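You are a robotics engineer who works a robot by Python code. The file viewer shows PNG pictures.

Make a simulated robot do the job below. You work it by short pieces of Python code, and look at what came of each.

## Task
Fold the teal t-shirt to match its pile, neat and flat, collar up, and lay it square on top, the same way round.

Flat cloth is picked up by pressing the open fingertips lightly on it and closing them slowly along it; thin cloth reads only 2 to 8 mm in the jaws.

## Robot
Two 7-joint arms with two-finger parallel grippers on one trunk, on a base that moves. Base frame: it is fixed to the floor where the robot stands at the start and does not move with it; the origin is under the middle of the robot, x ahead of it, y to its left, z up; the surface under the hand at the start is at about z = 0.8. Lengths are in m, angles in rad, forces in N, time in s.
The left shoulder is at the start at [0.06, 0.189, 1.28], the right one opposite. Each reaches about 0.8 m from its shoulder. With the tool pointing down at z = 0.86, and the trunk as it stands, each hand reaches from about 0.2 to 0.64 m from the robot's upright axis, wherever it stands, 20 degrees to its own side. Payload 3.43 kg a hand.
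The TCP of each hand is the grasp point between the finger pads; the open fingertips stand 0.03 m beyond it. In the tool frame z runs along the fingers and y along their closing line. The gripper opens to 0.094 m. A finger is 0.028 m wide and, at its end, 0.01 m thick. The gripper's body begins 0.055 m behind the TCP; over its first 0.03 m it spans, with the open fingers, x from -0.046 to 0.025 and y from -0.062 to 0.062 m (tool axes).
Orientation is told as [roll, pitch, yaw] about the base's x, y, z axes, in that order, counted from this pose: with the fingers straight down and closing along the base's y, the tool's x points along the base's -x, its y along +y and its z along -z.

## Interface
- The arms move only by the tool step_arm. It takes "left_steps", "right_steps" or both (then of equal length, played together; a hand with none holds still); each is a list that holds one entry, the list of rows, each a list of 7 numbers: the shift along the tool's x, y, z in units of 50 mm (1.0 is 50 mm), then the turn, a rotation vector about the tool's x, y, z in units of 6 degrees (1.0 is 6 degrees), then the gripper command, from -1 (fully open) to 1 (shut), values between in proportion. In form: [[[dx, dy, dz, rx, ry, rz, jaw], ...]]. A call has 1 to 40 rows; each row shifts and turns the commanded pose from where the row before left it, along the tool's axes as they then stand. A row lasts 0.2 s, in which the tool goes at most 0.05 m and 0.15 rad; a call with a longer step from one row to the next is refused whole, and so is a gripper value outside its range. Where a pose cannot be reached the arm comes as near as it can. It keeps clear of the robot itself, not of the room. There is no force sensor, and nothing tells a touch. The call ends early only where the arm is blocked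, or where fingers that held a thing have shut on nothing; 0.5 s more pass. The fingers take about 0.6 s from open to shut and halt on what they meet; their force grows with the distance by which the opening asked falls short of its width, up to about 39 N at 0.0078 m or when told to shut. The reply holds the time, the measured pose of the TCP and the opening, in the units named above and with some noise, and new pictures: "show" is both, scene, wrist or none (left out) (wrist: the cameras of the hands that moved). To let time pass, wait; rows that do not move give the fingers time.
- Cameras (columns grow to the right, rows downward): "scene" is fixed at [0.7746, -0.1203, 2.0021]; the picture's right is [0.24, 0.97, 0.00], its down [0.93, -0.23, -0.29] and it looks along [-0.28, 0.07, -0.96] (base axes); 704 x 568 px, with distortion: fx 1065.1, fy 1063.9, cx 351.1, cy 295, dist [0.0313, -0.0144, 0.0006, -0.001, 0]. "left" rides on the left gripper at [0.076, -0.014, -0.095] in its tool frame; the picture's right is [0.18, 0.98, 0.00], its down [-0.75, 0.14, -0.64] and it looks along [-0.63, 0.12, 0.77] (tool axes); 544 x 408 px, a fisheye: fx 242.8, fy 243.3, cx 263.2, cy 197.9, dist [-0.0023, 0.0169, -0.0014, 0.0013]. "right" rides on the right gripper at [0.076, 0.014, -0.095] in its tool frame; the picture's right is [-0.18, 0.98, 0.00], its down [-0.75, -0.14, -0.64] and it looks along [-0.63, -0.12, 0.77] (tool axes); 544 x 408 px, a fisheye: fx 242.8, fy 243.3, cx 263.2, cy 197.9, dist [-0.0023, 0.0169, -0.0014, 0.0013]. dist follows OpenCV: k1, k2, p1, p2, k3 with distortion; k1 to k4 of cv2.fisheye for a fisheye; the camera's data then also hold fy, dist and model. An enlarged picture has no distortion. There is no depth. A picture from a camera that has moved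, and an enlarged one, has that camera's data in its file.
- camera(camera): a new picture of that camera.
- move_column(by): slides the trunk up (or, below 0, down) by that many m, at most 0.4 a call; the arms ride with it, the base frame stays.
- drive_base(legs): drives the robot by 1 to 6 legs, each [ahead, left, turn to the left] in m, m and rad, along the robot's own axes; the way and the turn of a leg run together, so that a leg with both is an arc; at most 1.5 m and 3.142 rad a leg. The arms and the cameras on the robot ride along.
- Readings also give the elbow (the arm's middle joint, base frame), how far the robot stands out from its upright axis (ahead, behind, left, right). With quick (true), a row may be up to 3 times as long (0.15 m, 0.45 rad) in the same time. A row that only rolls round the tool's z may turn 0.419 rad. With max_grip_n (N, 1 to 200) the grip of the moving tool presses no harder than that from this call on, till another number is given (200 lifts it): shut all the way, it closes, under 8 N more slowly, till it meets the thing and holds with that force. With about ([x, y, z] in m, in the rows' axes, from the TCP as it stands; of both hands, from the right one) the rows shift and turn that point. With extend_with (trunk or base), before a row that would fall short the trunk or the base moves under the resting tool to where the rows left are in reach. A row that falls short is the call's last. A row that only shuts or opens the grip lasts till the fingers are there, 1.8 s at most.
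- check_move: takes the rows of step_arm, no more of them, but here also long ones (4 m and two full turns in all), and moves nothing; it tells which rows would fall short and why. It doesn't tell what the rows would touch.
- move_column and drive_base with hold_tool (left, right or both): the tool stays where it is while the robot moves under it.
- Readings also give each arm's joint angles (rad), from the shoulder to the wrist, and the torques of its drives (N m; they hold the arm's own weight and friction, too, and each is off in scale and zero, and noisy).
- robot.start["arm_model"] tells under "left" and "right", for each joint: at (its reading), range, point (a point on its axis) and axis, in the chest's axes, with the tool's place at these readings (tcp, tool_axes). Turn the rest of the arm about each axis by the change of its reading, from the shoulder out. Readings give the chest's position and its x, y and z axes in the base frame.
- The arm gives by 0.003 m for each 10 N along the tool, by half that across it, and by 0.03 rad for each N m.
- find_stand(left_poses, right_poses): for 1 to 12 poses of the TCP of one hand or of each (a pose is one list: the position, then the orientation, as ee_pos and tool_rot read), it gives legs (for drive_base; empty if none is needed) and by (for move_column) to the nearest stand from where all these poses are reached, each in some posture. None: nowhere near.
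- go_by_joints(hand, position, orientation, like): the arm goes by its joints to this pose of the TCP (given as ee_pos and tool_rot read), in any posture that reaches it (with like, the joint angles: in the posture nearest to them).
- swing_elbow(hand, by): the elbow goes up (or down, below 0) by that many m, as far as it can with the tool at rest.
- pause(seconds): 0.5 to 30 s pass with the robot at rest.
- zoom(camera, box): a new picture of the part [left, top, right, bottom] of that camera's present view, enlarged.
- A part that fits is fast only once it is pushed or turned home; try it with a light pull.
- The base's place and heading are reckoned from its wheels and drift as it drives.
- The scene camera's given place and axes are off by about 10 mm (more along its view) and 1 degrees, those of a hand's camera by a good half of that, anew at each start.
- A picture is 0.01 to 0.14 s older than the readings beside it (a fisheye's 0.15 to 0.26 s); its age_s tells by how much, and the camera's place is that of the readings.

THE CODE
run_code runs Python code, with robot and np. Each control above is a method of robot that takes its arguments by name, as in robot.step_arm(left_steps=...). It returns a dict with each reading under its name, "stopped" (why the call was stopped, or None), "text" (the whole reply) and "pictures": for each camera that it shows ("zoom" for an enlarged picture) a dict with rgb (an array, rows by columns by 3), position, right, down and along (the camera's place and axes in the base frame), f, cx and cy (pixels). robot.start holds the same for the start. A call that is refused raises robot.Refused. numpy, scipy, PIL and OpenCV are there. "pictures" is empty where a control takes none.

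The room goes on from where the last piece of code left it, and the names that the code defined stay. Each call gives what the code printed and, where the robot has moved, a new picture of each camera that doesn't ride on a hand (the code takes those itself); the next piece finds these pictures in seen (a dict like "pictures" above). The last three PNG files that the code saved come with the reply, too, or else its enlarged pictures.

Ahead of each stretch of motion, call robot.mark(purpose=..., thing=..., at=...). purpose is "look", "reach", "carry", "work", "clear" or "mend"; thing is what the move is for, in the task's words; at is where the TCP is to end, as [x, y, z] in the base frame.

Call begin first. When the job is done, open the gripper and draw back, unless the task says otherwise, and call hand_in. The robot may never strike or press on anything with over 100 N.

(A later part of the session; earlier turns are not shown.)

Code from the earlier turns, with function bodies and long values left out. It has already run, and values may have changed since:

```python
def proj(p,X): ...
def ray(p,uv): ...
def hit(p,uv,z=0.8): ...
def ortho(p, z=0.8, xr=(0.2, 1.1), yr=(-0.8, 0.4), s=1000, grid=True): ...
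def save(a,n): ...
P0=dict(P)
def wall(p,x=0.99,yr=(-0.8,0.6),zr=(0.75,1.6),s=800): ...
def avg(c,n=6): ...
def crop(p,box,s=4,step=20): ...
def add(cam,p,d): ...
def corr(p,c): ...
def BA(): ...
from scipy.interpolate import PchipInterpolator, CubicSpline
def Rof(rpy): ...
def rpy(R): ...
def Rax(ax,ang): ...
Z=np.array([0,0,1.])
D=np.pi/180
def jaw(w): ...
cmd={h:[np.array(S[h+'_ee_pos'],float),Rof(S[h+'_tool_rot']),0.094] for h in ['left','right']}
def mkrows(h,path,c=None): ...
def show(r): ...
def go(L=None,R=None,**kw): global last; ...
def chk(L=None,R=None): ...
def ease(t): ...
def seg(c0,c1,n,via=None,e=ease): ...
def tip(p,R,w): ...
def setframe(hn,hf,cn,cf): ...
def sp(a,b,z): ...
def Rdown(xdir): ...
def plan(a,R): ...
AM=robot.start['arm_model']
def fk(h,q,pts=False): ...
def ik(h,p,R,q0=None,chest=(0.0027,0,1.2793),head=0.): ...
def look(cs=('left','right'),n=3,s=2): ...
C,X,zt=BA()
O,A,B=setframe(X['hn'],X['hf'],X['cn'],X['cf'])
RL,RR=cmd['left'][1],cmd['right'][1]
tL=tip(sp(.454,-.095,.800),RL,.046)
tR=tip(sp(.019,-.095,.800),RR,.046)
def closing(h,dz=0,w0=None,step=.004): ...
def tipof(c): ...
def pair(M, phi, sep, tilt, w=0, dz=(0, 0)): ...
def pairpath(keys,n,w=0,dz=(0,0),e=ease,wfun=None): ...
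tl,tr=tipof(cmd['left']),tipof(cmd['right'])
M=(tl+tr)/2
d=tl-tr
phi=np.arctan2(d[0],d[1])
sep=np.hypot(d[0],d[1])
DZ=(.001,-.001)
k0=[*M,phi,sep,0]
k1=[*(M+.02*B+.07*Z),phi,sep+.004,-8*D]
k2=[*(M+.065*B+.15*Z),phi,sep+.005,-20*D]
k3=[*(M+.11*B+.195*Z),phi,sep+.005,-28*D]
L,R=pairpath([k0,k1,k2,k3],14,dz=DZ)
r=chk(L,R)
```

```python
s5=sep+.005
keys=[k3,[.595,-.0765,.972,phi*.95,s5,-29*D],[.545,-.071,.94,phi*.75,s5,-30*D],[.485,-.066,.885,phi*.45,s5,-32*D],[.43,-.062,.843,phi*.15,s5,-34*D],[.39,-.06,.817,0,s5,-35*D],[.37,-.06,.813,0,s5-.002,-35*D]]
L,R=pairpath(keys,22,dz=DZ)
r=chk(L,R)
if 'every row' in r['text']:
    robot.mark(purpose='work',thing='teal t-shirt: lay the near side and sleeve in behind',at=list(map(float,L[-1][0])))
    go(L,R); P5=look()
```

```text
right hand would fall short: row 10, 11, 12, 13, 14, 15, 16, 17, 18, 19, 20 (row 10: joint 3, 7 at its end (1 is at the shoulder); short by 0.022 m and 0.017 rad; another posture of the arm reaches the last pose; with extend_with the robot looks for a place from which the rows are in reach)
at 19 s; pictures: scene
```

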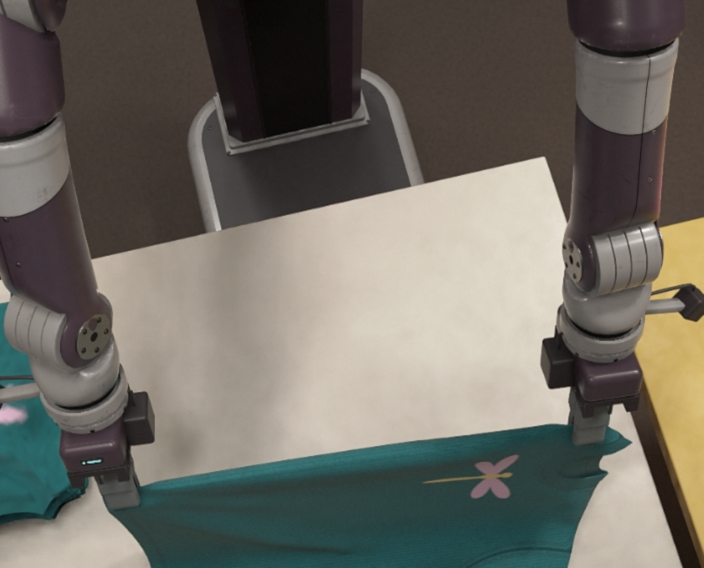

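```python
from scipy.optimize import brentq
def shoulder(h,r=None):
    r=r or last; ax=np.array(r['chest axes']).T; return np.array(r['chest position'])+ax@np.array(AM[h]['point'][0])
def inplane(h,c,g=1.):
    t=tipof(c); d=(t-shoulder(h))*[1,1,0]; n=np.cross(Z,d/np.linalg.norm(d))
    lam=brentq(lambda l:(Rax(c[1][:,1],l)@c[1])[:,2]@n,-.8,.8)
    return tip(t,Rax(c[1][:,1],lam*g)@c[1],c[2])
def simq(h,path):
    q=np.array(last[h+'_joint angles']); out=[]
    for p,Rm,w in path:
        q,e=ik(h,p,Rm,q,chest=last['chest position'],head=last['robot x, y, heading'][2]); out.append([*q,e])
    return np.array(out)
L,R=pairpath(keys,22,dz=DZ)
g=np.interp(np.arange(1,23),[0,4,13,22],[0,1,1,.4])
L=[inplane('left',c,x) for c,x in zip(L,g)]; R=[inplane('right',c,x) for c,x in zip(R,g)]
print(simq('left',L).round(2)); print(simq('right',R).round(2))
r=chk(L,R)
```

```text
[[-0.08  0.96  0.21  1.36  0.08  0.13 -1.68  0.  ]
 [-0.08  0.95  0.22  1.38  0.07  0.1  -1.66  0.  ]
 [-0.08  0.94  0.24  1.4   0.05  0.06 -1.64  0.  ]
 [-0.08  0.93  0.25  1.44  0.01  0.01 -1.6   0.  ]
 [-0.08  0.92  0.28  1.48 -0.   -0.05 -1.58  0.  ]
 [-0.08  0.9   0.32  1.53 -0.   -0.11 -1.58  0.  ]
 [-0.08  0.88  0.35  1.58 -0.   -0.19 -1.58  0.  ]
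 [-0.08  0.87  0.39  1.62 -0.   -0.27 -1.57  0.  ]
 [-0.08  0.88  0.43  1.66 -0.   -0.35 -1.56  0.  ]
 [-0.08  0.89  0.47  1.68 -0.   -0.43 -1.56  0.  ]
 [-0.08  0.91  0.51  1.7  -0.   -0.52 -1.55  0.  ]
 [-0.08  0.93  0.55  1.71 -0.   -0.61 -1.54  0.  ]
 [-0.08  0.95  0.59  1.72 -0.   -0.69 -1.54  0.  ]
 [-0.08  0.98  0.63  1.73  0.   -0.78 -1.53  0.  ]
 [-0.09  1.01  0.67  1.73  0.01 -0.86 -1.52  0.  ]
 [-0.09  1.04  0.7   1.73  0.02 -0.92 -1.52  0.  ]
 [-0.1   1.07  0.73  1.72  0.02 -0.99 -1.51  0.  ]
 [-0.1   1.1   0.76  1.71  0.03 -1.04 -1.5   0.  ]
 [-0.11  1.11  0.78  1.71  0.04 -1.07 -1.5   0.  ]
 [-0.12  1.12  0.79  1.72  0.05 -1.1  -1.49  0.  ]
 [-0.13  1.13  0.8   1.72  0.06 -1.12 -1.49  0.  ]
 [-0.14  1.13  0.81  1.72  0.06 -1.12 -1.48  0.  ]]
[[ 0.22  0.69  0.61  1.28  0.53  0.08 -2.19  0.  ]
 [ 0.21  0.69  0.63  1.29  0.53  0.05 -2.2   0.  ]
 [ 0.21  0.66  0.7   1.27  0.54  0.03 -2.2   0.  ]
 [ 0.2   0.61  0.8   1.23  0.54 -0.   -2.2   0.  ]
 [ 0.21  0.59  0.85  1.24  0.01 -0.04 -1.67  0.  ]
 [ 0.21  0.58  0.88  1.26  0.   -0.1  -1.67  0.  ]
 [ 0.21  0.56  0.92  1.3   0.   -0.16 -1.68  0.  ]
 [ 0.21  0.56  0.96  1.32  0.   -0.22 -1.69  0.  ]
 [ 0.22  0.56  1.    1.34  0.   -0.29 -1.7   0.  ]
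 [ 0.22  0.58  1.04  1.34  0.   -0.36 -1.71  0.  ]
 [ 0.23  0.6   1.07  1.34  0.   -0.43 -1.72  0.  ]
 [ 0.23  0.63  1.11  1.34  0.   -0.5  -1.73  0.  ]
 [ 0.24  0.65  1.14  1.33 -0.   -0.57 -1.74  0.  ]
 [ 0.25  0.68  1.18  1.33 -0.02 -0.63 -1.74  0.  ]
 [ 0.26  0.71  1.21  1.31 -0.04 -0.69 -1.74  0.  ]
 [ 0.28  0.74  1.23  1.3  -0.06 -0.74 -1.75  0.  ]
 [ 0.3   0.78  1.26  1.28 -0.09 -0.79 -1.75  0.  ]
 [ 0.32  0.81  1.28  1.27 -0.11 -0.83 -1.76  0.  ]
 [ 0.34  0.82  1.29  1.27 -0.14 -0.85 -1.76  0.  ]
 [ 0.37  0.82  1.31  1.28 -0.16 -0.87 -1.77  0.  ]
 [ 0.39  0.82  1.32  1.28 -0.19 -0.89 -1.77  0.  ]
 [ 0.4   0.82  1.32  1.29 -0.21 -0.89 -1.77  0.  ]]
every row is in reach
at 19 s; pictures: scene
```

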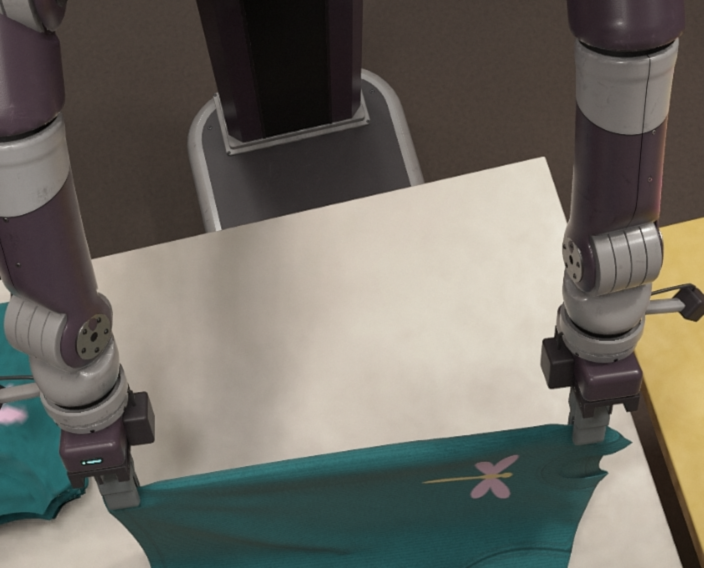

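```python
keys=[k3,[.595,-.0765,.972,phi*.95,s5,-23*D],[.545,-.071,.94,phi*.75,s5,-25*D],[.485,-.066,.885,phi*.45,s5,-30*D],[.43,-.062,.843,phi*.15,s5,-34*D],[.39,-.06,.817,0,s5,-35*D],[.37,-.06,.813,0,s5-.002,-35*D]]
L,R=pairpath(keys,22,dz=DZ)
g=np.interp(np.arange(1,23),[0,4,12,20],[0,1,1,0])
L=[inplane('left',c,x) for c,x in zip(L,g)]; R=[inplane('right',c,x) for c,x in zip(R,g)]
print(simq('right',R).round(2)[:,4:7].T)
r=chk(L,R)
if 'every row' in r['text']:
    robot.mark(purpose='work',thing='teal t-shirt: lay the near side and sleeve in behind',at=list(map(float,L[-1][0])))
    go(L,R); P5=look()
```

```text
[[ 0.49  0.39  0.18 -0.   -0.    0.03  0.    0.    0.    0.    0.    0.   -0.03 -0.06 -0.09 -0.13 -0.17 -0.22 -0.26 -0.31 -0.31 -0.31]
 [ 0.08  0.07  0.07  0.08  0.06 -0.01 -0.09 -0.18 -0.27 -0.37 -0.47 -0.57 -0.66 -0.75 -0.82 -0.88 -0.93 -0.96 -0.98 -0.99 -1.01 -1.02]
 [-2.16 -2.05 -1.85 -1.66 -1.66 -1.7  -1.68 -1.69 -1.7  -1.71 -1.72 -1.73 -1.72 -1.72 -1.73 -1.74 -1.75 -1.76 -1.77 -1.79 -1.8  -1.8 ]]
every row is in reach
t 24.1 stopped None
left [0.3513 0.1589 0.8397] err mm [-1.5 -0.1  1.1] rot [-0.002 -0.    -0.003] open 0.005 
   q [-0.166, 1.129, 0.78, 1.765, 0.099, -1.14, -1.478] tau [0.61, -11.91, -3.91, 1.91, 0.17, -0.78, -0.16]
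right [ 0.351  -0.2789  0.8375] err mm [-1.8  0.1  0.9] rot [-0.    -0.003 -0.006] open 0.0043 
   q [0.478, 1.089, 0.82, 1.681, -0.312, -1.033, -1.803] tau [-0.36, -11.11, -4.12, 0.47, 0.1, -0.83, 0.04]
chest [0.002, -0.0008, 1.2762] base [-0.0029, 0.0005, 0.001]
at 24 s; pictures: scene, left.png, right.png
```

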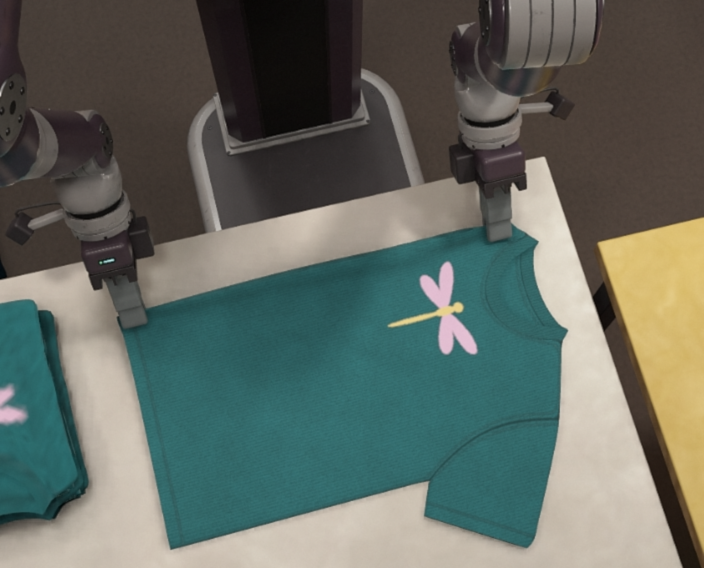

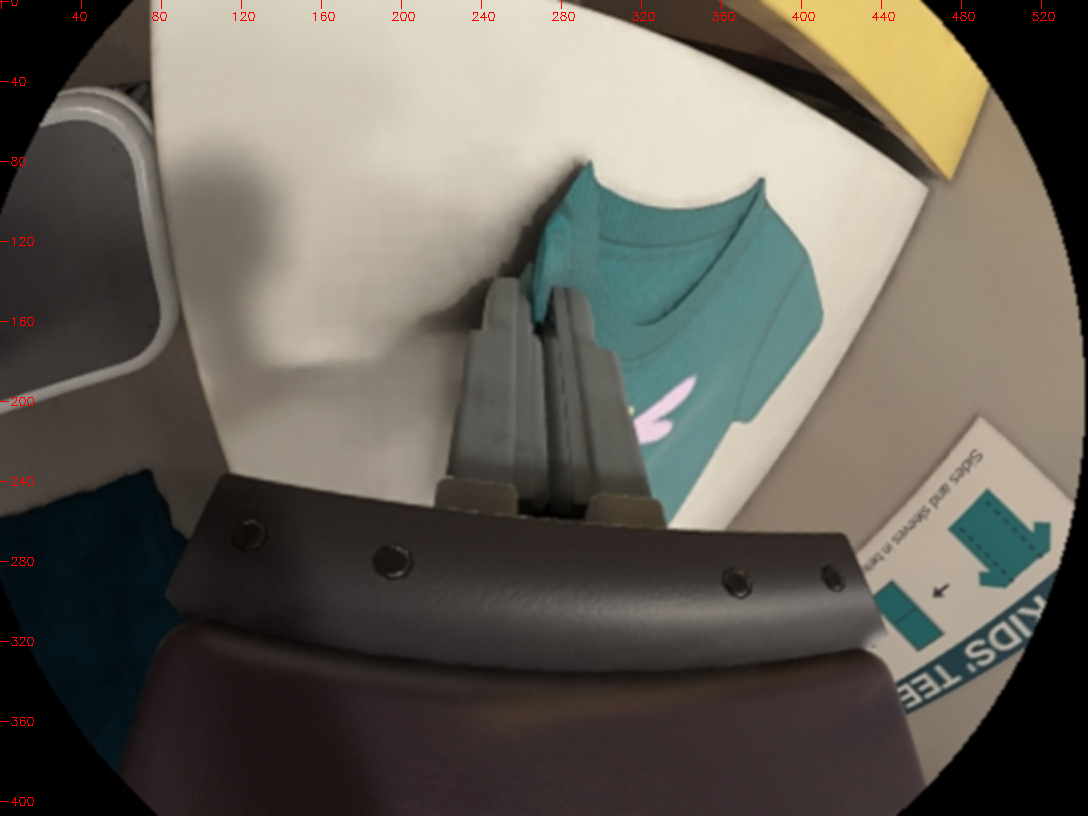

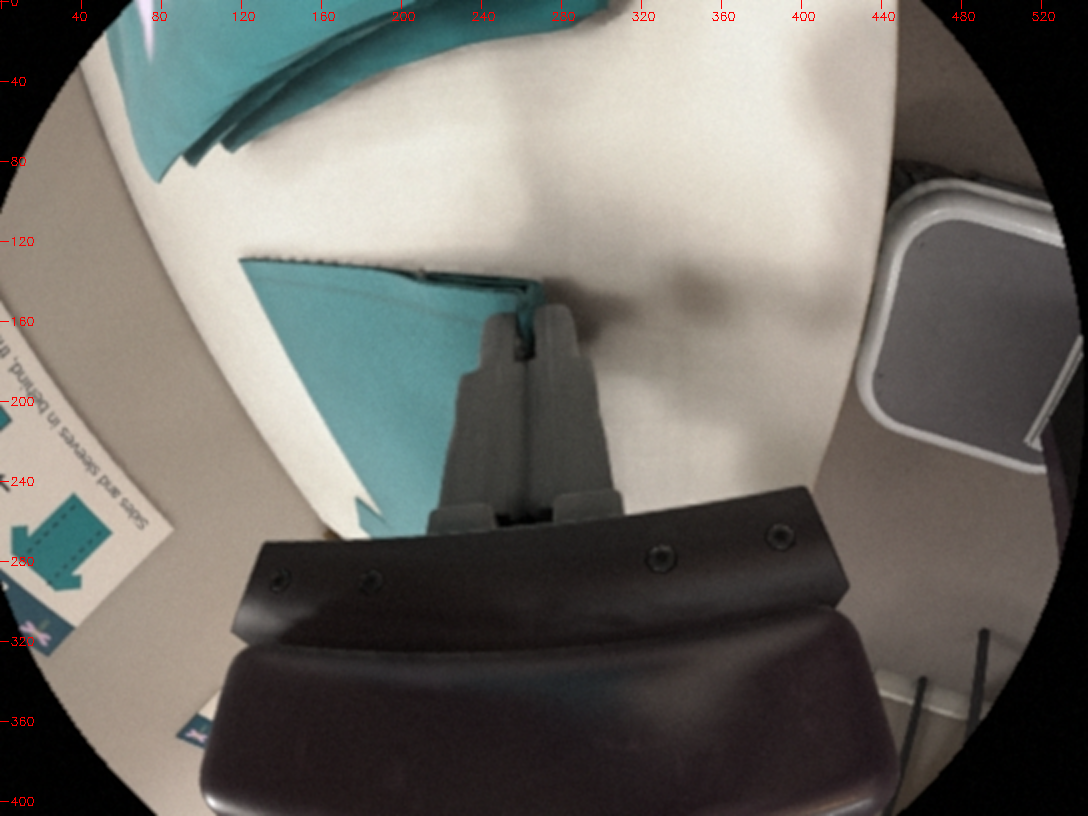

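```python
S5=avg('scene',3)
save(ortho(corr(S5,C['scene']),z=.806,xr=(.28,.78),yr=(-.4,.25),s=2000),'a.png')
# the dark blue thing on the floor side
for nm,p,c,uv in [('left5',P5['left'],'left',(75,234)),('right0',P0['right'],'right',(169,5)),('scene',S5,'scene',(6,276))]:
    q=corr(p,C[c]); print(nm,[hit(q,uv,z).round(3) for z in (0,.2,.4,.6)])
q=corr(P5['right'],C['right']); print('base',[[hit(q,uv,z).round(3) for z in (.2,.3)] for uv in [(428,190),(470,90),(500,235)]])
```

```text
left5 [array([ 0.013, -0.644,  0.   ]), array([ 0.074, -0.45 ,  0.2  ]), array([ 0.135, -0.257,  0.4  ]), array([ 0.196, -0.063,  0.6  ])]
right0 [array([ 0.023, -0.621,  0.   ]), array([ 0.063, -0.554,  0.2  ]), array([ 0.102, -0.488,  0.4  ]), array([ 0.142, -0.421,  0.6  ])]
scene [array([-0.053, -0.62 ,  0.   ]), array([ 0.03, -0.57,  0.2 ]), array([ 0.112, -0.52 ,  0.4  ]), array([ 0.194, -0.47 ,  0.6  ])]
base [[array([0.218, 0.134, 0.2  ]), array([0.227, 0.064, 0.3  ])], [array([ 0.157, -0.215,  0.2  ]), array([ 0.175, -0.235,  0.3  ])], [array([-0.104,  0.23 ,  0.2  ]), array([-0.05 ,  0.147,  0.3  ])]]
at 24 s; pictures: a.png
```

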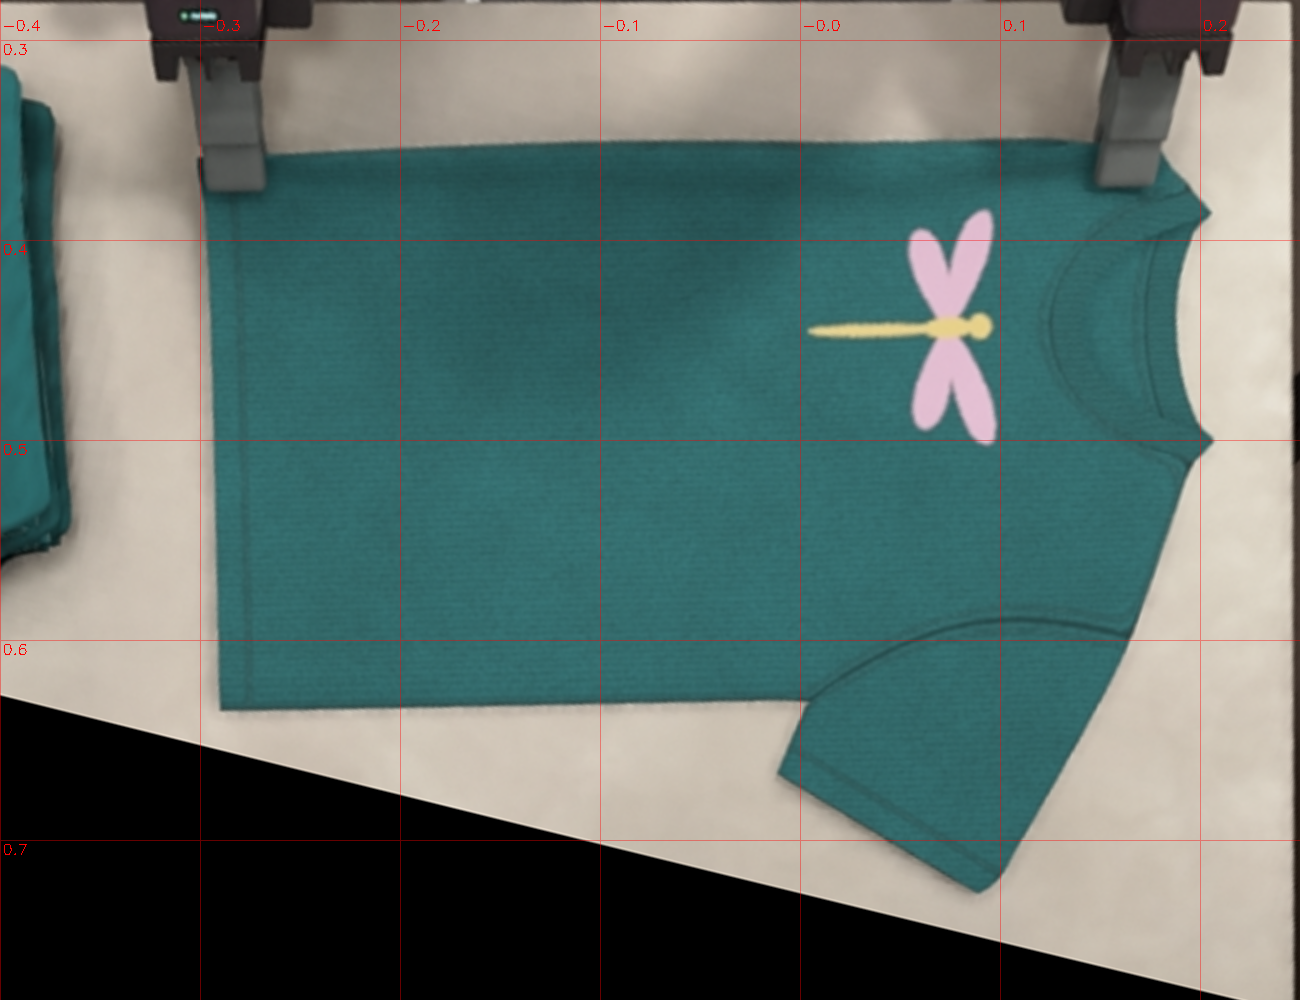

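```python
def release(h,out,w1=.03):
    p,Rm,w=cmd[h]; up=Rm[:,1]*np.sign(Rm[2,1]); out=np.array(out,float)
    p1=p+up*(.018-.005)/2; p2=p+up*(w1-.005)/2
    path=[(p1,Rm,.018),(p2,Rm,w1),(p2+out*.005+.001*Z,Rm,w1),(p2+out*.014+.005*Z,Rm,w1),(p2+out*.024+.014*Z,Rm,w1),(p2+out*.03+.028*Z,Rm,w1+.004),(p2+out*.03+.042*Z,Rm,w1+.008)]
    return path
L,R=release('left',[-1,0,0]),release('right',[-1,0,0])
robot.mark(purpose='clear',thing='teal t-shirt: let go of the near fold',at=list(map(float,L[-1][0])))
go(L,R); P6=look()
S6=avg('scene',3)
save(ortho(corr(S6,C['scene']),z=.806,xr=(.28,.78),yr=(-.4,.25),s=2000),'a.png')
```

```text
t 26.0 stopped None
left [0.3323 0.1591 0.8895] err mm [-0.7  0.1  1.8] rot [ 0.     0.003 -0.001] open 0.038 
   q [-0.185, 0.951, 0.824, 1.955, 0.112, -1.19, -1.461] tau [0.3, -10.74, -3.06, 1.52, 0.04, -0.75, -0.12]
right [ 0.3315 -0.279   0.8864] err mm [-1.5 -0.   0.7] rot [ 0.002 -0.     0.002] open 0.038 
   q [0.534, 0.906, 0.86, 1.866, -0.344, -1.059, -1.85] tau [-0.46, -9.41, -4.36, 0.5, -0.16, -0.86, 0.03]
chest [0.0017, -0.0007, 1.2761] base [-0.0029, 0.0005, 0.001]
at 26 s; pictures: scene, left.png, right.png, a.png
```

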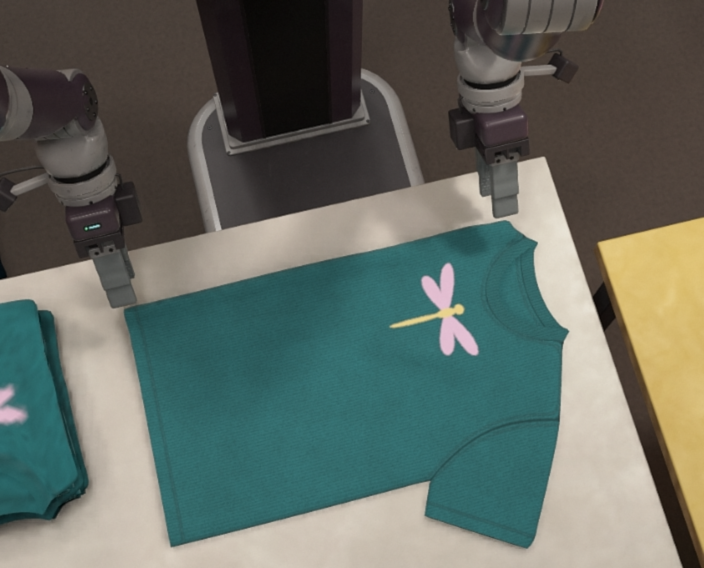

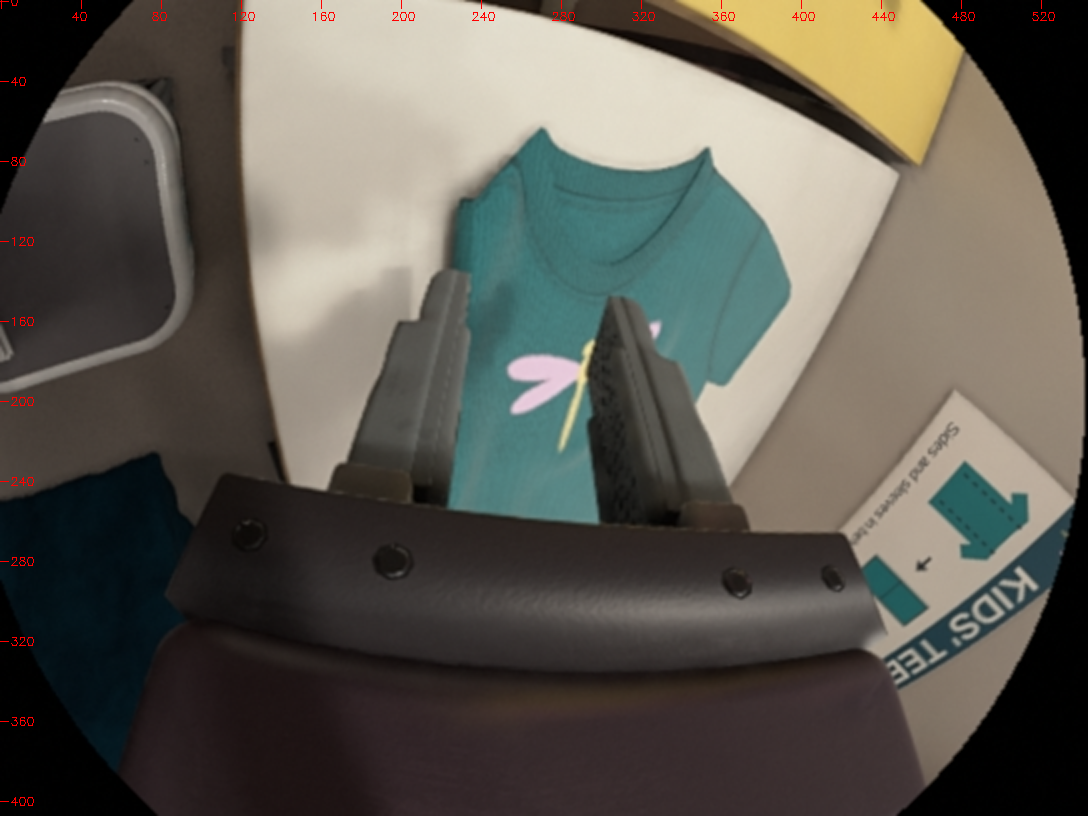

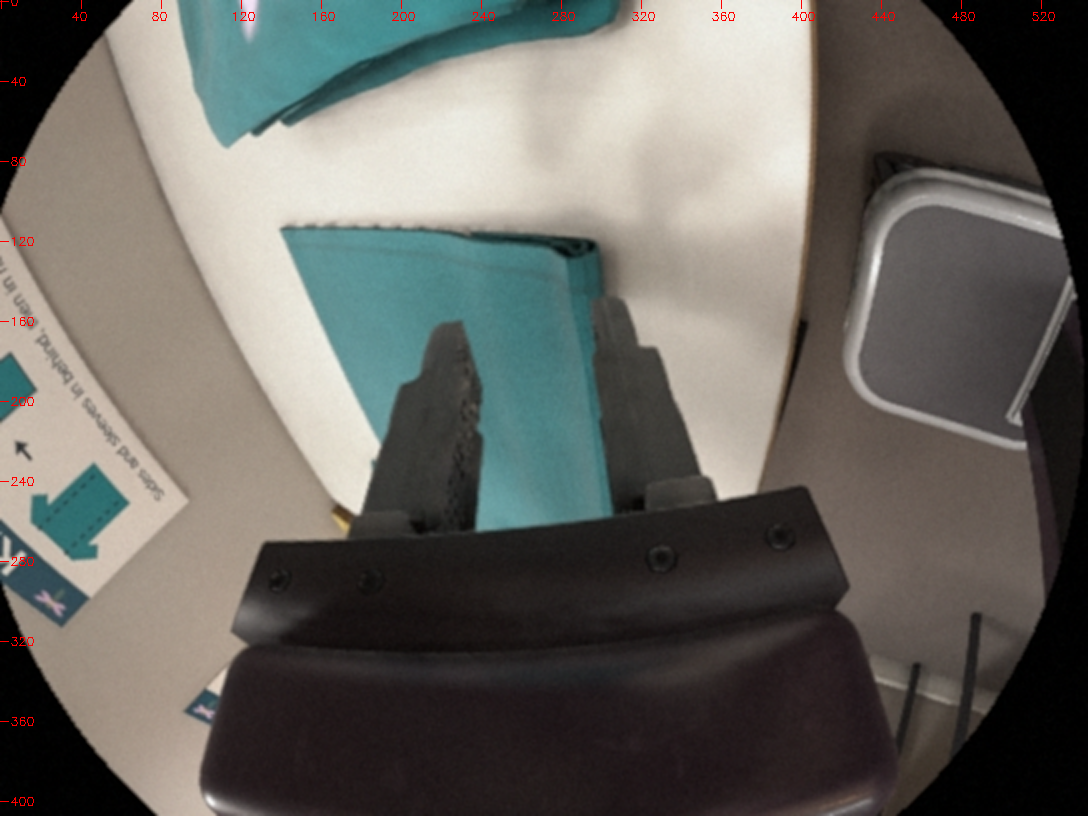

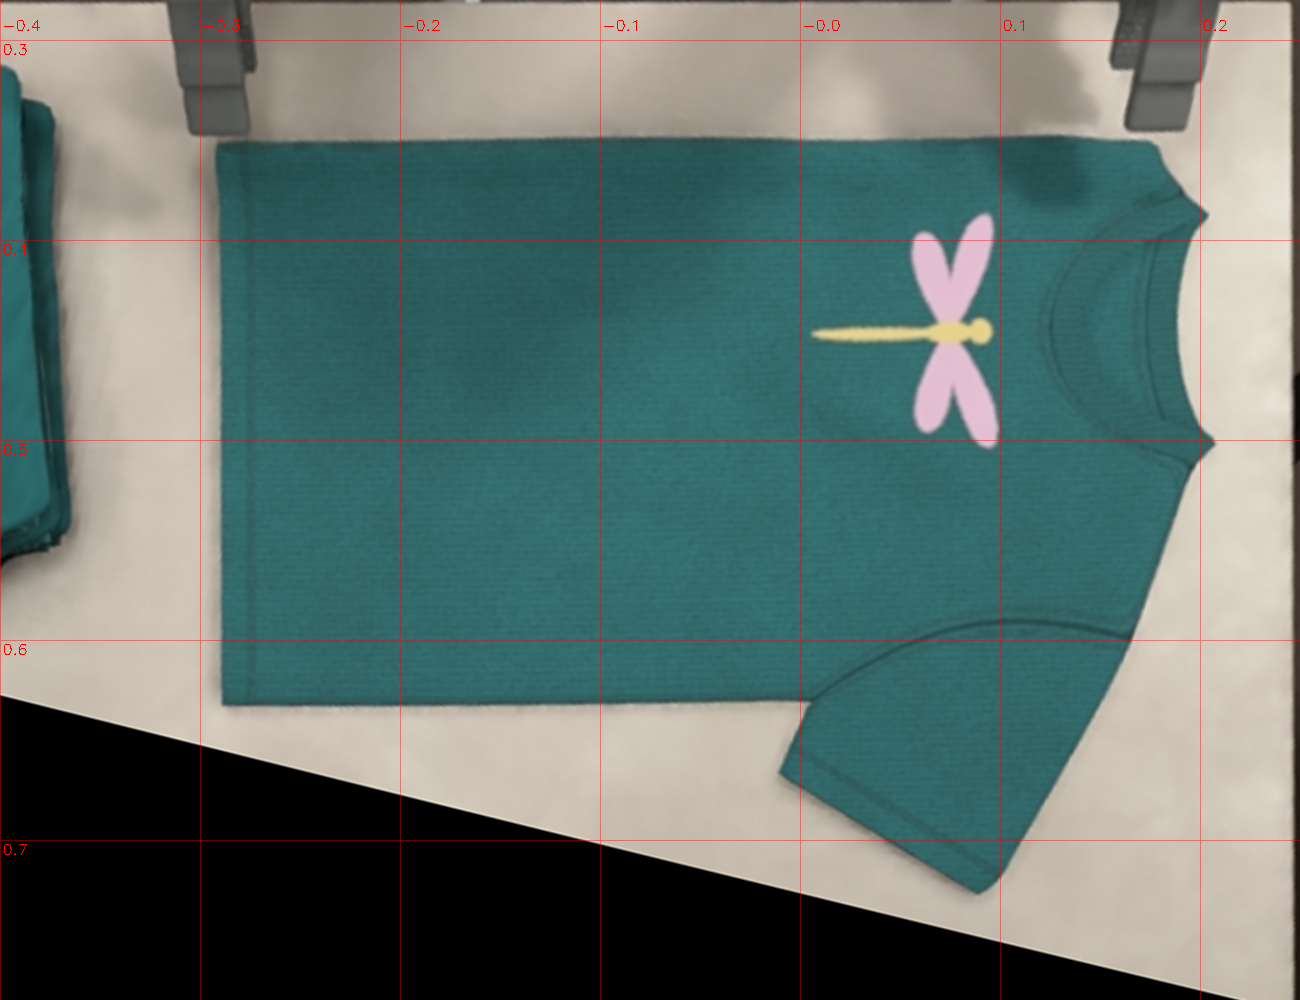

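```python
for cz in [1.18,1.22,1.25,1.276,1.31]:
    s=''
    for h,y,i in [('left',.163,0),('right',-.271,1)]:
        for x in [.526,.48,.43]:
            best=None; q=np.array(AM[h]['at']); q[6]=-1.6
            for t in range(0,40,3):
                c=pair([x,-.054,.81],0,.434,t*D)[i]; q,e=ik(h,c[0],c[1],q,chest=(0,0,cz))
                if e<.001: best=t
                else: break
            s+=f' {h} x{x}: {best}'
    print(cz,s)
```

```text
1.18  left x0.526: 12 left x0.48: 18 left x0.43: 24 right x0.526: 12 right x0.48: 18 right x0.43: 24
1.22  left x0.526: 12 left x0.48: 18 left x0.43: 24 right x0.526: 12 right x0.48: 18 right x0.43: 24
1.25  left x0.526: 12 left x0.48: 18 left x0.43: 24 right x0.526: 12 right x0.48: 18 right x0.43: 24
1.276  left x0.526: 12 left x0.48: 18 left x0.43: 24 right x0.526: 9 right x0.48: 18 right x0.43: 24
1.31  left x0.526: 9 left x0.48: 18 left x0.43: 24 right x0.526: 9 right x0.48: 15 right x0.43: 24
at 26 s; pictures: none, as the robot has not moved
```

```python
pL,pR=np.array([.538,.163,.8012]),np.array([.543,-.2715,.7995])
d=pL-pR; phi2=np.arctan2(d[0],d[1]); sep2=np.hypot(d[0],d[1]); M2=(pL+pR)/2; print(M2,phi2/D,sep2)
tl,tr=tipof(cmd['left']),tipof(cmd['right']); M=(tl+tr)/2
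keys=[[*M,0,tl[1]-tr[1],-35*D],[.41,-.058,.88,0,sep2,-25*D],[.49,-.056,.872,phi2,sep2,-8*D],[M2[0]-.006,M2[1],.84,phi2,sep2,0],[M2[0],M2[1],.815,phi2,sep2,0],[*M2,phi2,sep2,0]]
DZ=(.00085,-.00085)
L,R=pairpath(keys,16,dz=DZ,wfun=lambda t:min(.046,.038+.02*t))
g=np.interp(np.arange(1,17),[0,5,16],[0,1,1])
L=[inplane('left',c,x) for c,x in zip(L,g)]; R=[inplane('right',c,x) for c,x in zip(R,g)]
print(simq('right',R).round(2)[:,4:8].T); print(simq('left',L).round(2)[:,4:8].T); print(np.array([tipof(c) for c in R])[-5:])
r=chk(L,R)
if 'every row' in r['text']:
    robot.mark(purpose='reach',thing='teal t-shirt: shoulder and hem on the far fold line',at=list(map(float,L[-1][0])))
    go(L,R); P7=look()
```

```text
[ 0.5405 -0.0543  0.8004] -0.659300927943958 0.43452876774731497
[[-0.26 -0.19 -0.11 -0.05  0.    0.    0.    0.   -0.01 -0.   -0.   -0.   -0.   -0.   -0.   -0.  ]
 [-1.06 -1.03 -0.96 -0.85 -0.71 -0.54 -0.34 -0.13  0.06  0.24  0.42  0.53  0.56  0.57  0.57  0.57]
 [-1.83 -1.82 -1.8  -1.79 -1.79 -1.79 -1.78 -1.78 -1.77 -1.77 -1.76 -1.75 -1.75 -1.75 -1.75 -1.75]
 [ 0.    0.    0.    0.    0.    0.    0.    0.    0.    0.    0.    0.    0.    0.    0.    0.  ]]
[[ 0.09  0.06  0.04  0.02 -0.   -0.   -0.   -0.    0.01  0.    0.    0.    0.    0.    0.    0.  ]
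 [-1.17 -1.11 -1.02 -0.89 -0.74 -0.57 -0.37 -0.17  0.02  0.19  0.37  0.48  0.5   0.51  0.51  0.51]
 [-1.47 -1.48 -1.49 -1.5  -1.49 -1.5  -1.5  -1.5  -1.5  -1.5  -1.5  -1.51 -1.51 -1.51 -1.51 -1.51]
 [ 0.    0.    0.    0.    0.    0.    0.    0.    0.    0.    0.    0.    0.    0.    0.    0.  ]]
[[ 0.5345 -0.2715  0.8435]
 [ 0.541  -0.2715  0.8279]
 [ 0.543  -0.2715  0.8124]
 [ 0.543  -0.2715  0.8029]
 [ 0.543  -0.2715  0.7995]]
every row is in reach
t 29.6 stopped None
left [0.5373 0.1625 0.8347] err mm [-0.7 -0.5  3.5] rot [ 0.002 -0.004  0.   ] open 0.0452 
   q [-0.056, 1.442, 0.131, 1.073, -0.003, 0.492, -1.501] tau [0.19, -15.38, -7.08, -2.62, -0.22, -0.19, -0.09]
right [ 0.5418 -0.2717  0.832 ] err mm [-1.2 -0.2  2.5] rot [-0.002  0.002  0.001] open 0.044 
   q [0.169, 1.471, 0.15, 0.965, -0.002, 0.555, -1.751] tau [-0.56, -15.06, -8.13, -3.01, 0.01, -0.18, 0.05]
chest [0.0024, -0.0004, 1.2763] base [-0.0029, 0.0005, 0.001]
at 30 s; pictures: scene, left.png, right.png
```

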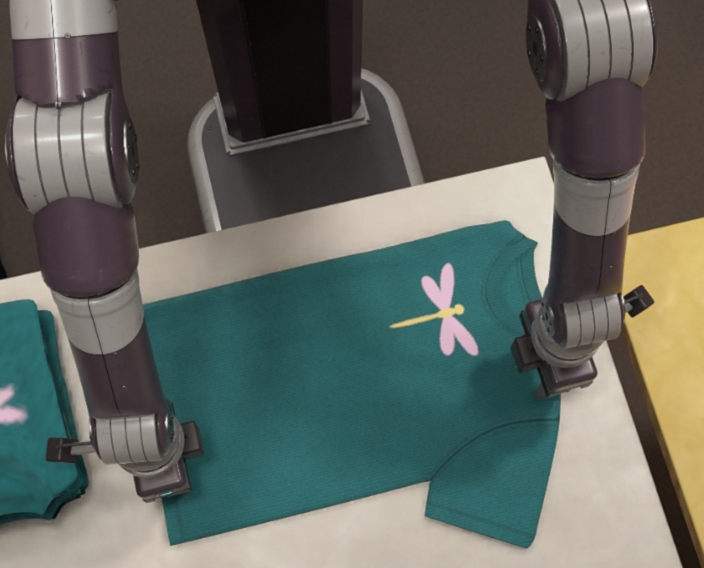

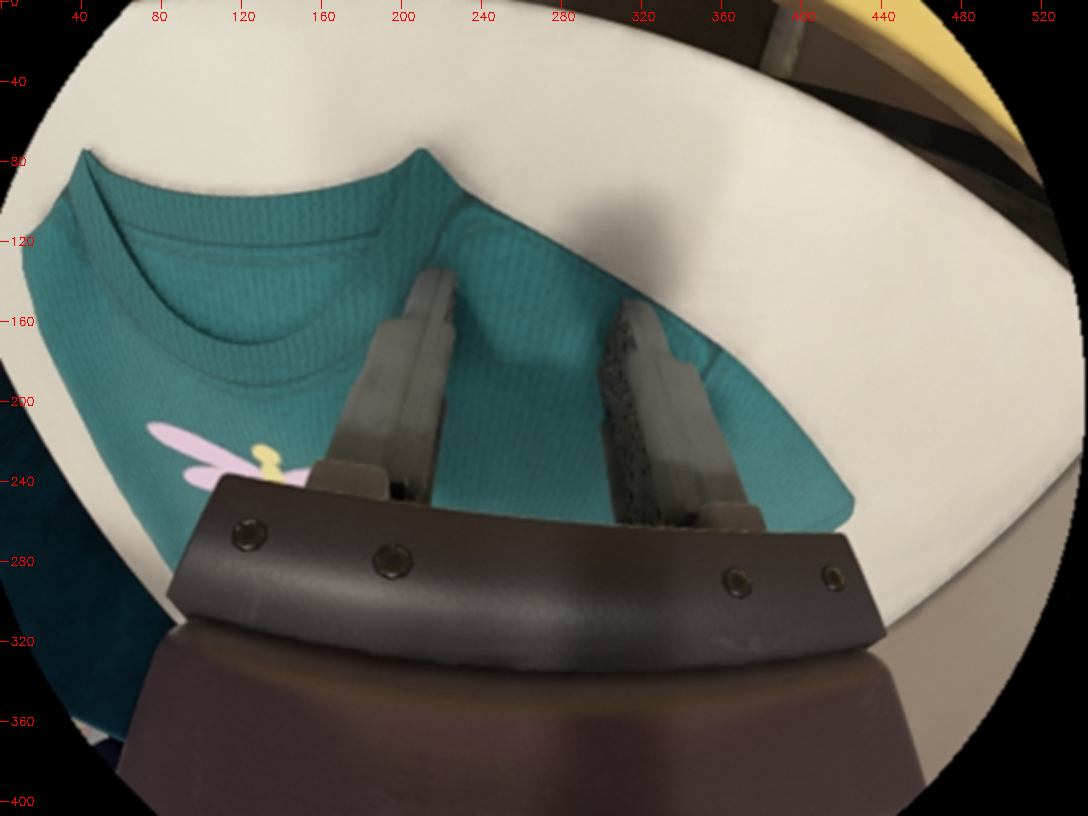

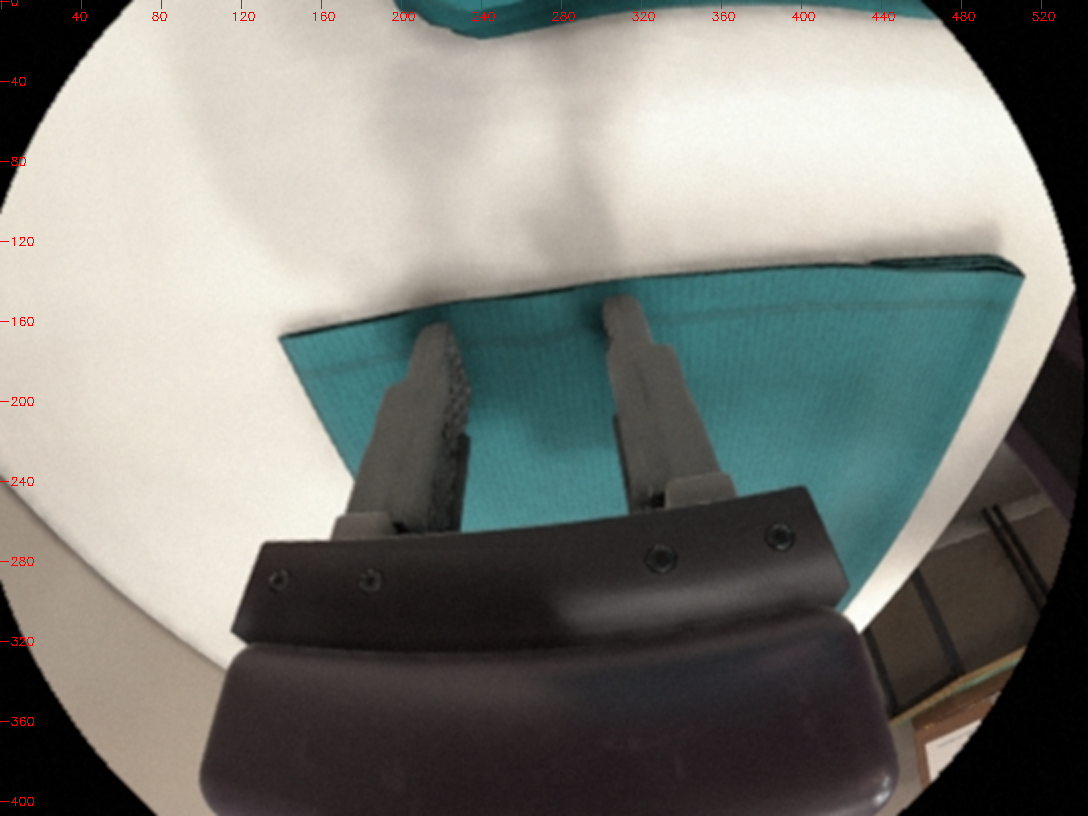

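```python
robot.mark(purpose='work',thing='teal t-shirt: pinch the far fold line',at=list(map(float,cmd['left'][0])))
go(closing('left',0,step=.006),closing('right',-.0002,step=.006))
P8=look()
S8=avg('scene',3)
save(ortho(corr(S8,C['scene']),z=.806,xr=(.28,.78),yr=(-.4,.25),s=2000),'a.png')
```

```text
t 37.0 stopped None
left [0.5371 0.1626 0.8347] err mm [-0.9 -0.4  3.5] rot [ 0.    -0.002  0.   ] open 0.0053 
   q [-0.054, 1.44, 0.131, 1.075, 0.002, 0.492, -1.506] tau [0.23, -15.3, -6.35, -2.58, -0.22, -0.1, -0.12]
right [ 0.5422 -0.2714  0.8318] err mm [-0.8  0.1  2.5] rot [-0.004 -0.005  0.001] open 0.0037 
   q [0.168, 1.466, 0.154, 0.97, -0.005, 0.543, -1.747] tau [-0.12, -14.21, -7.46, -2.77, 0.0, -0.1, 0.01]
chest [0.0025, -0.0004, 1.2762] base [-0.0029, 0.0005, 0.001]
at 37 s; pictures: scene, left.png, right.png, a.png
```

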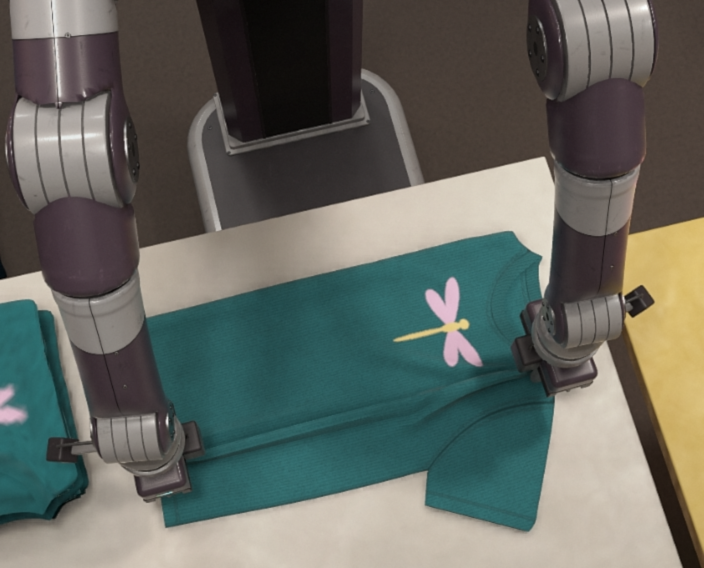

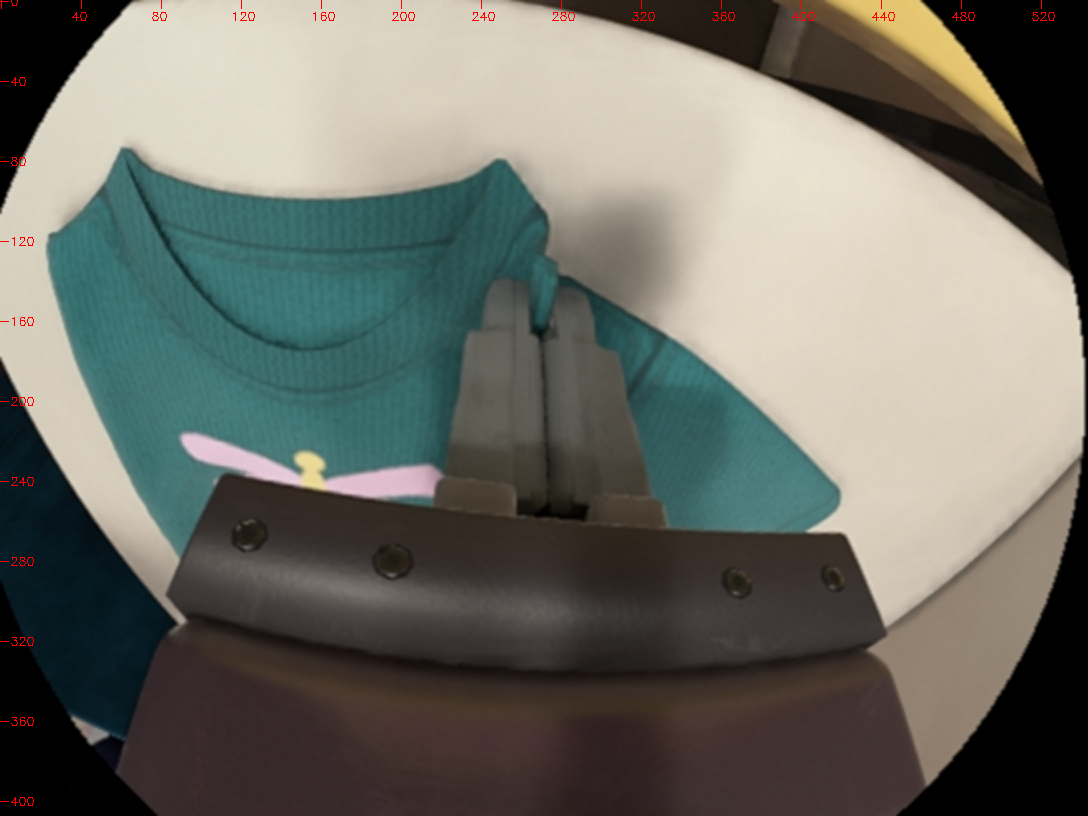

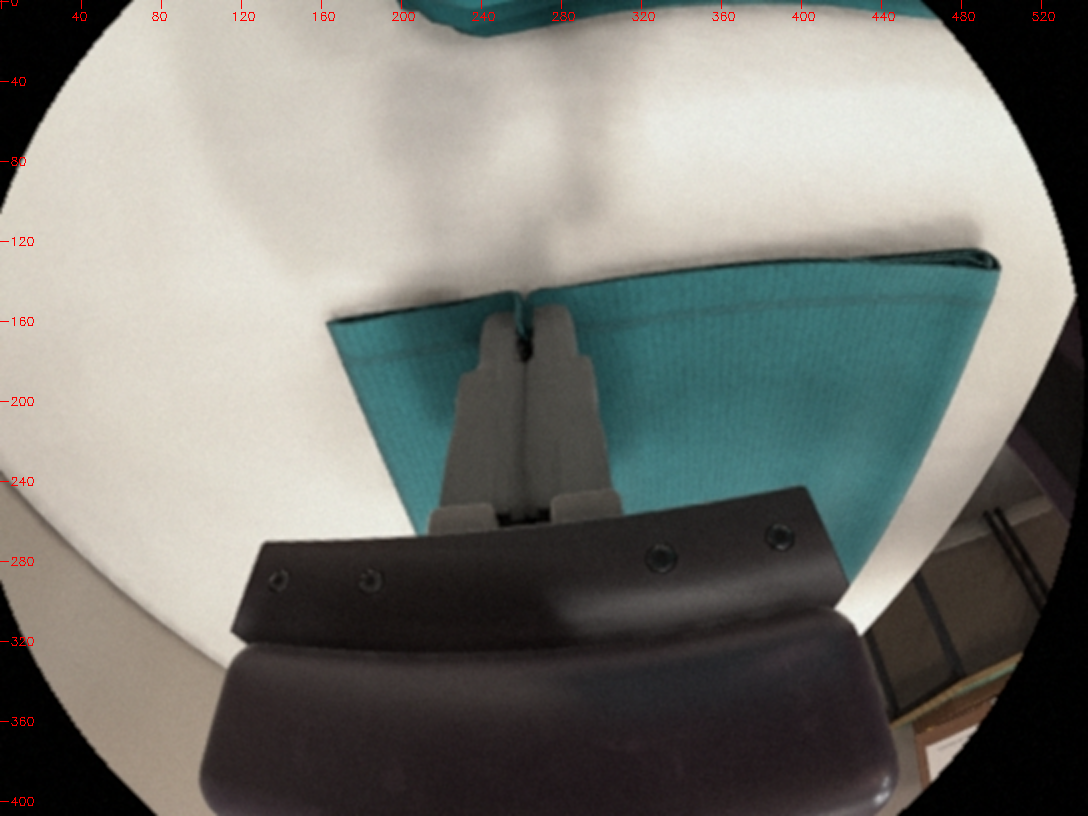

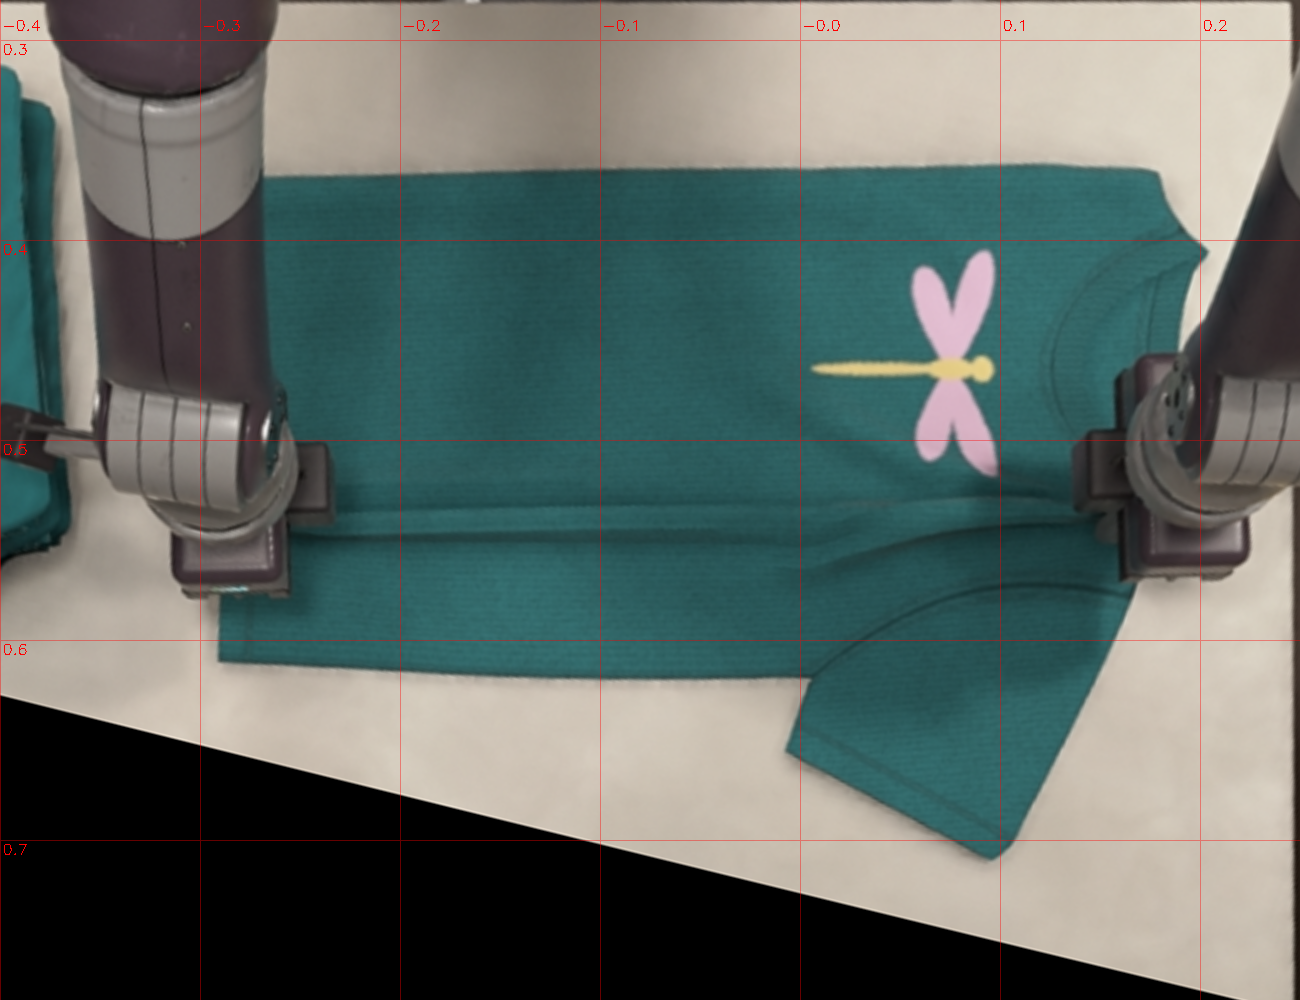

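```python
s5=sep2+.004; y=M2[1]
keys=[[*M2,phi2,sep2,0],[.527,y,.85,phi2,s5,2*D],[.49,y,.91,phi2,s5,6*D],[.435,y,.957,phi2,s5,10*D],[.385,y,.98,phi2,s5,12*D],[.362,y,.985,phi2,s5,12*D]]
L,R=pairpath(keys,18,dz=DZ)
print(simq('right',R).round(2)[:,4:8].T)
r=chk(L,R)
if 'every row' in r['text']:
    robot.mark(purpose='work',thing='teal t-shirt: lift the far side to fold it behind',at=list(map(float,L[-1][0])))
    go(L,R); P9=look()
    S9=avg('scene',3); save(crop(S9,[60,130,620,470],2,40),'a.png')
```

```text
[[-0.   -0.   -0.   -0.01 -0.01 -0.02 -0.03 -0.03 -0.04 -0.05 -0.06 -0.07 -0.07 -0.08 -0.09 -0.1  -0.1  -0.1 ]
 [ 0.57  0.57  0.57  0.58  0.58  0.59  0.6   0.61  0.62  0.62  0.62  0.61  0.61  0.59  0.56  0.54  0.52  0.52]
 [-1.75 -1.75 -1.75 -1.75 -1.75 -1.74 -1.74 -1.74 -1.73 -1.73 -1.73 -1.73 -1.72 -1.72 -1.72 -1.72 -1.72 -1.72]
 [ 0.    0.    0.    0.    0.    0.    0.    0.    0.    0.    0.    0.    0.    0.    0.    0.    0.    0.  ]]
every row is in reach
t 40.9 stopped None
left [0.365  0.1644 1.0168] err mm [-0.7 -0.7  1.6] rot [ 0.    -0.001  0.002] open 0.005 
   q [-0.068, 0.616, 0.333, 1.925, 0.037, 0.473, -1.524] tau [-0.05, -12.15, -6.8, -1.21, -0.26, 0.36, -0.04]
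right [ 0.3688 -0.2731  1.0144] err mm [-2.   0.3  0.9] rot [ 0.002 -0.003  0.001] open 0.0037 
   q [0.236, 0.614, 0.382, 1.838, -0.099, 0.51, -1.728] tau [-0.31, -11.45, -7.76, -2.54, -0.1, 0.2, 0.05]
chest [0.0023, -0.0005, 1.2761] base [-0.0029, 0.0005, 0.001]
at 43 s; pictures: scene, left.png, right.png, a.png
```

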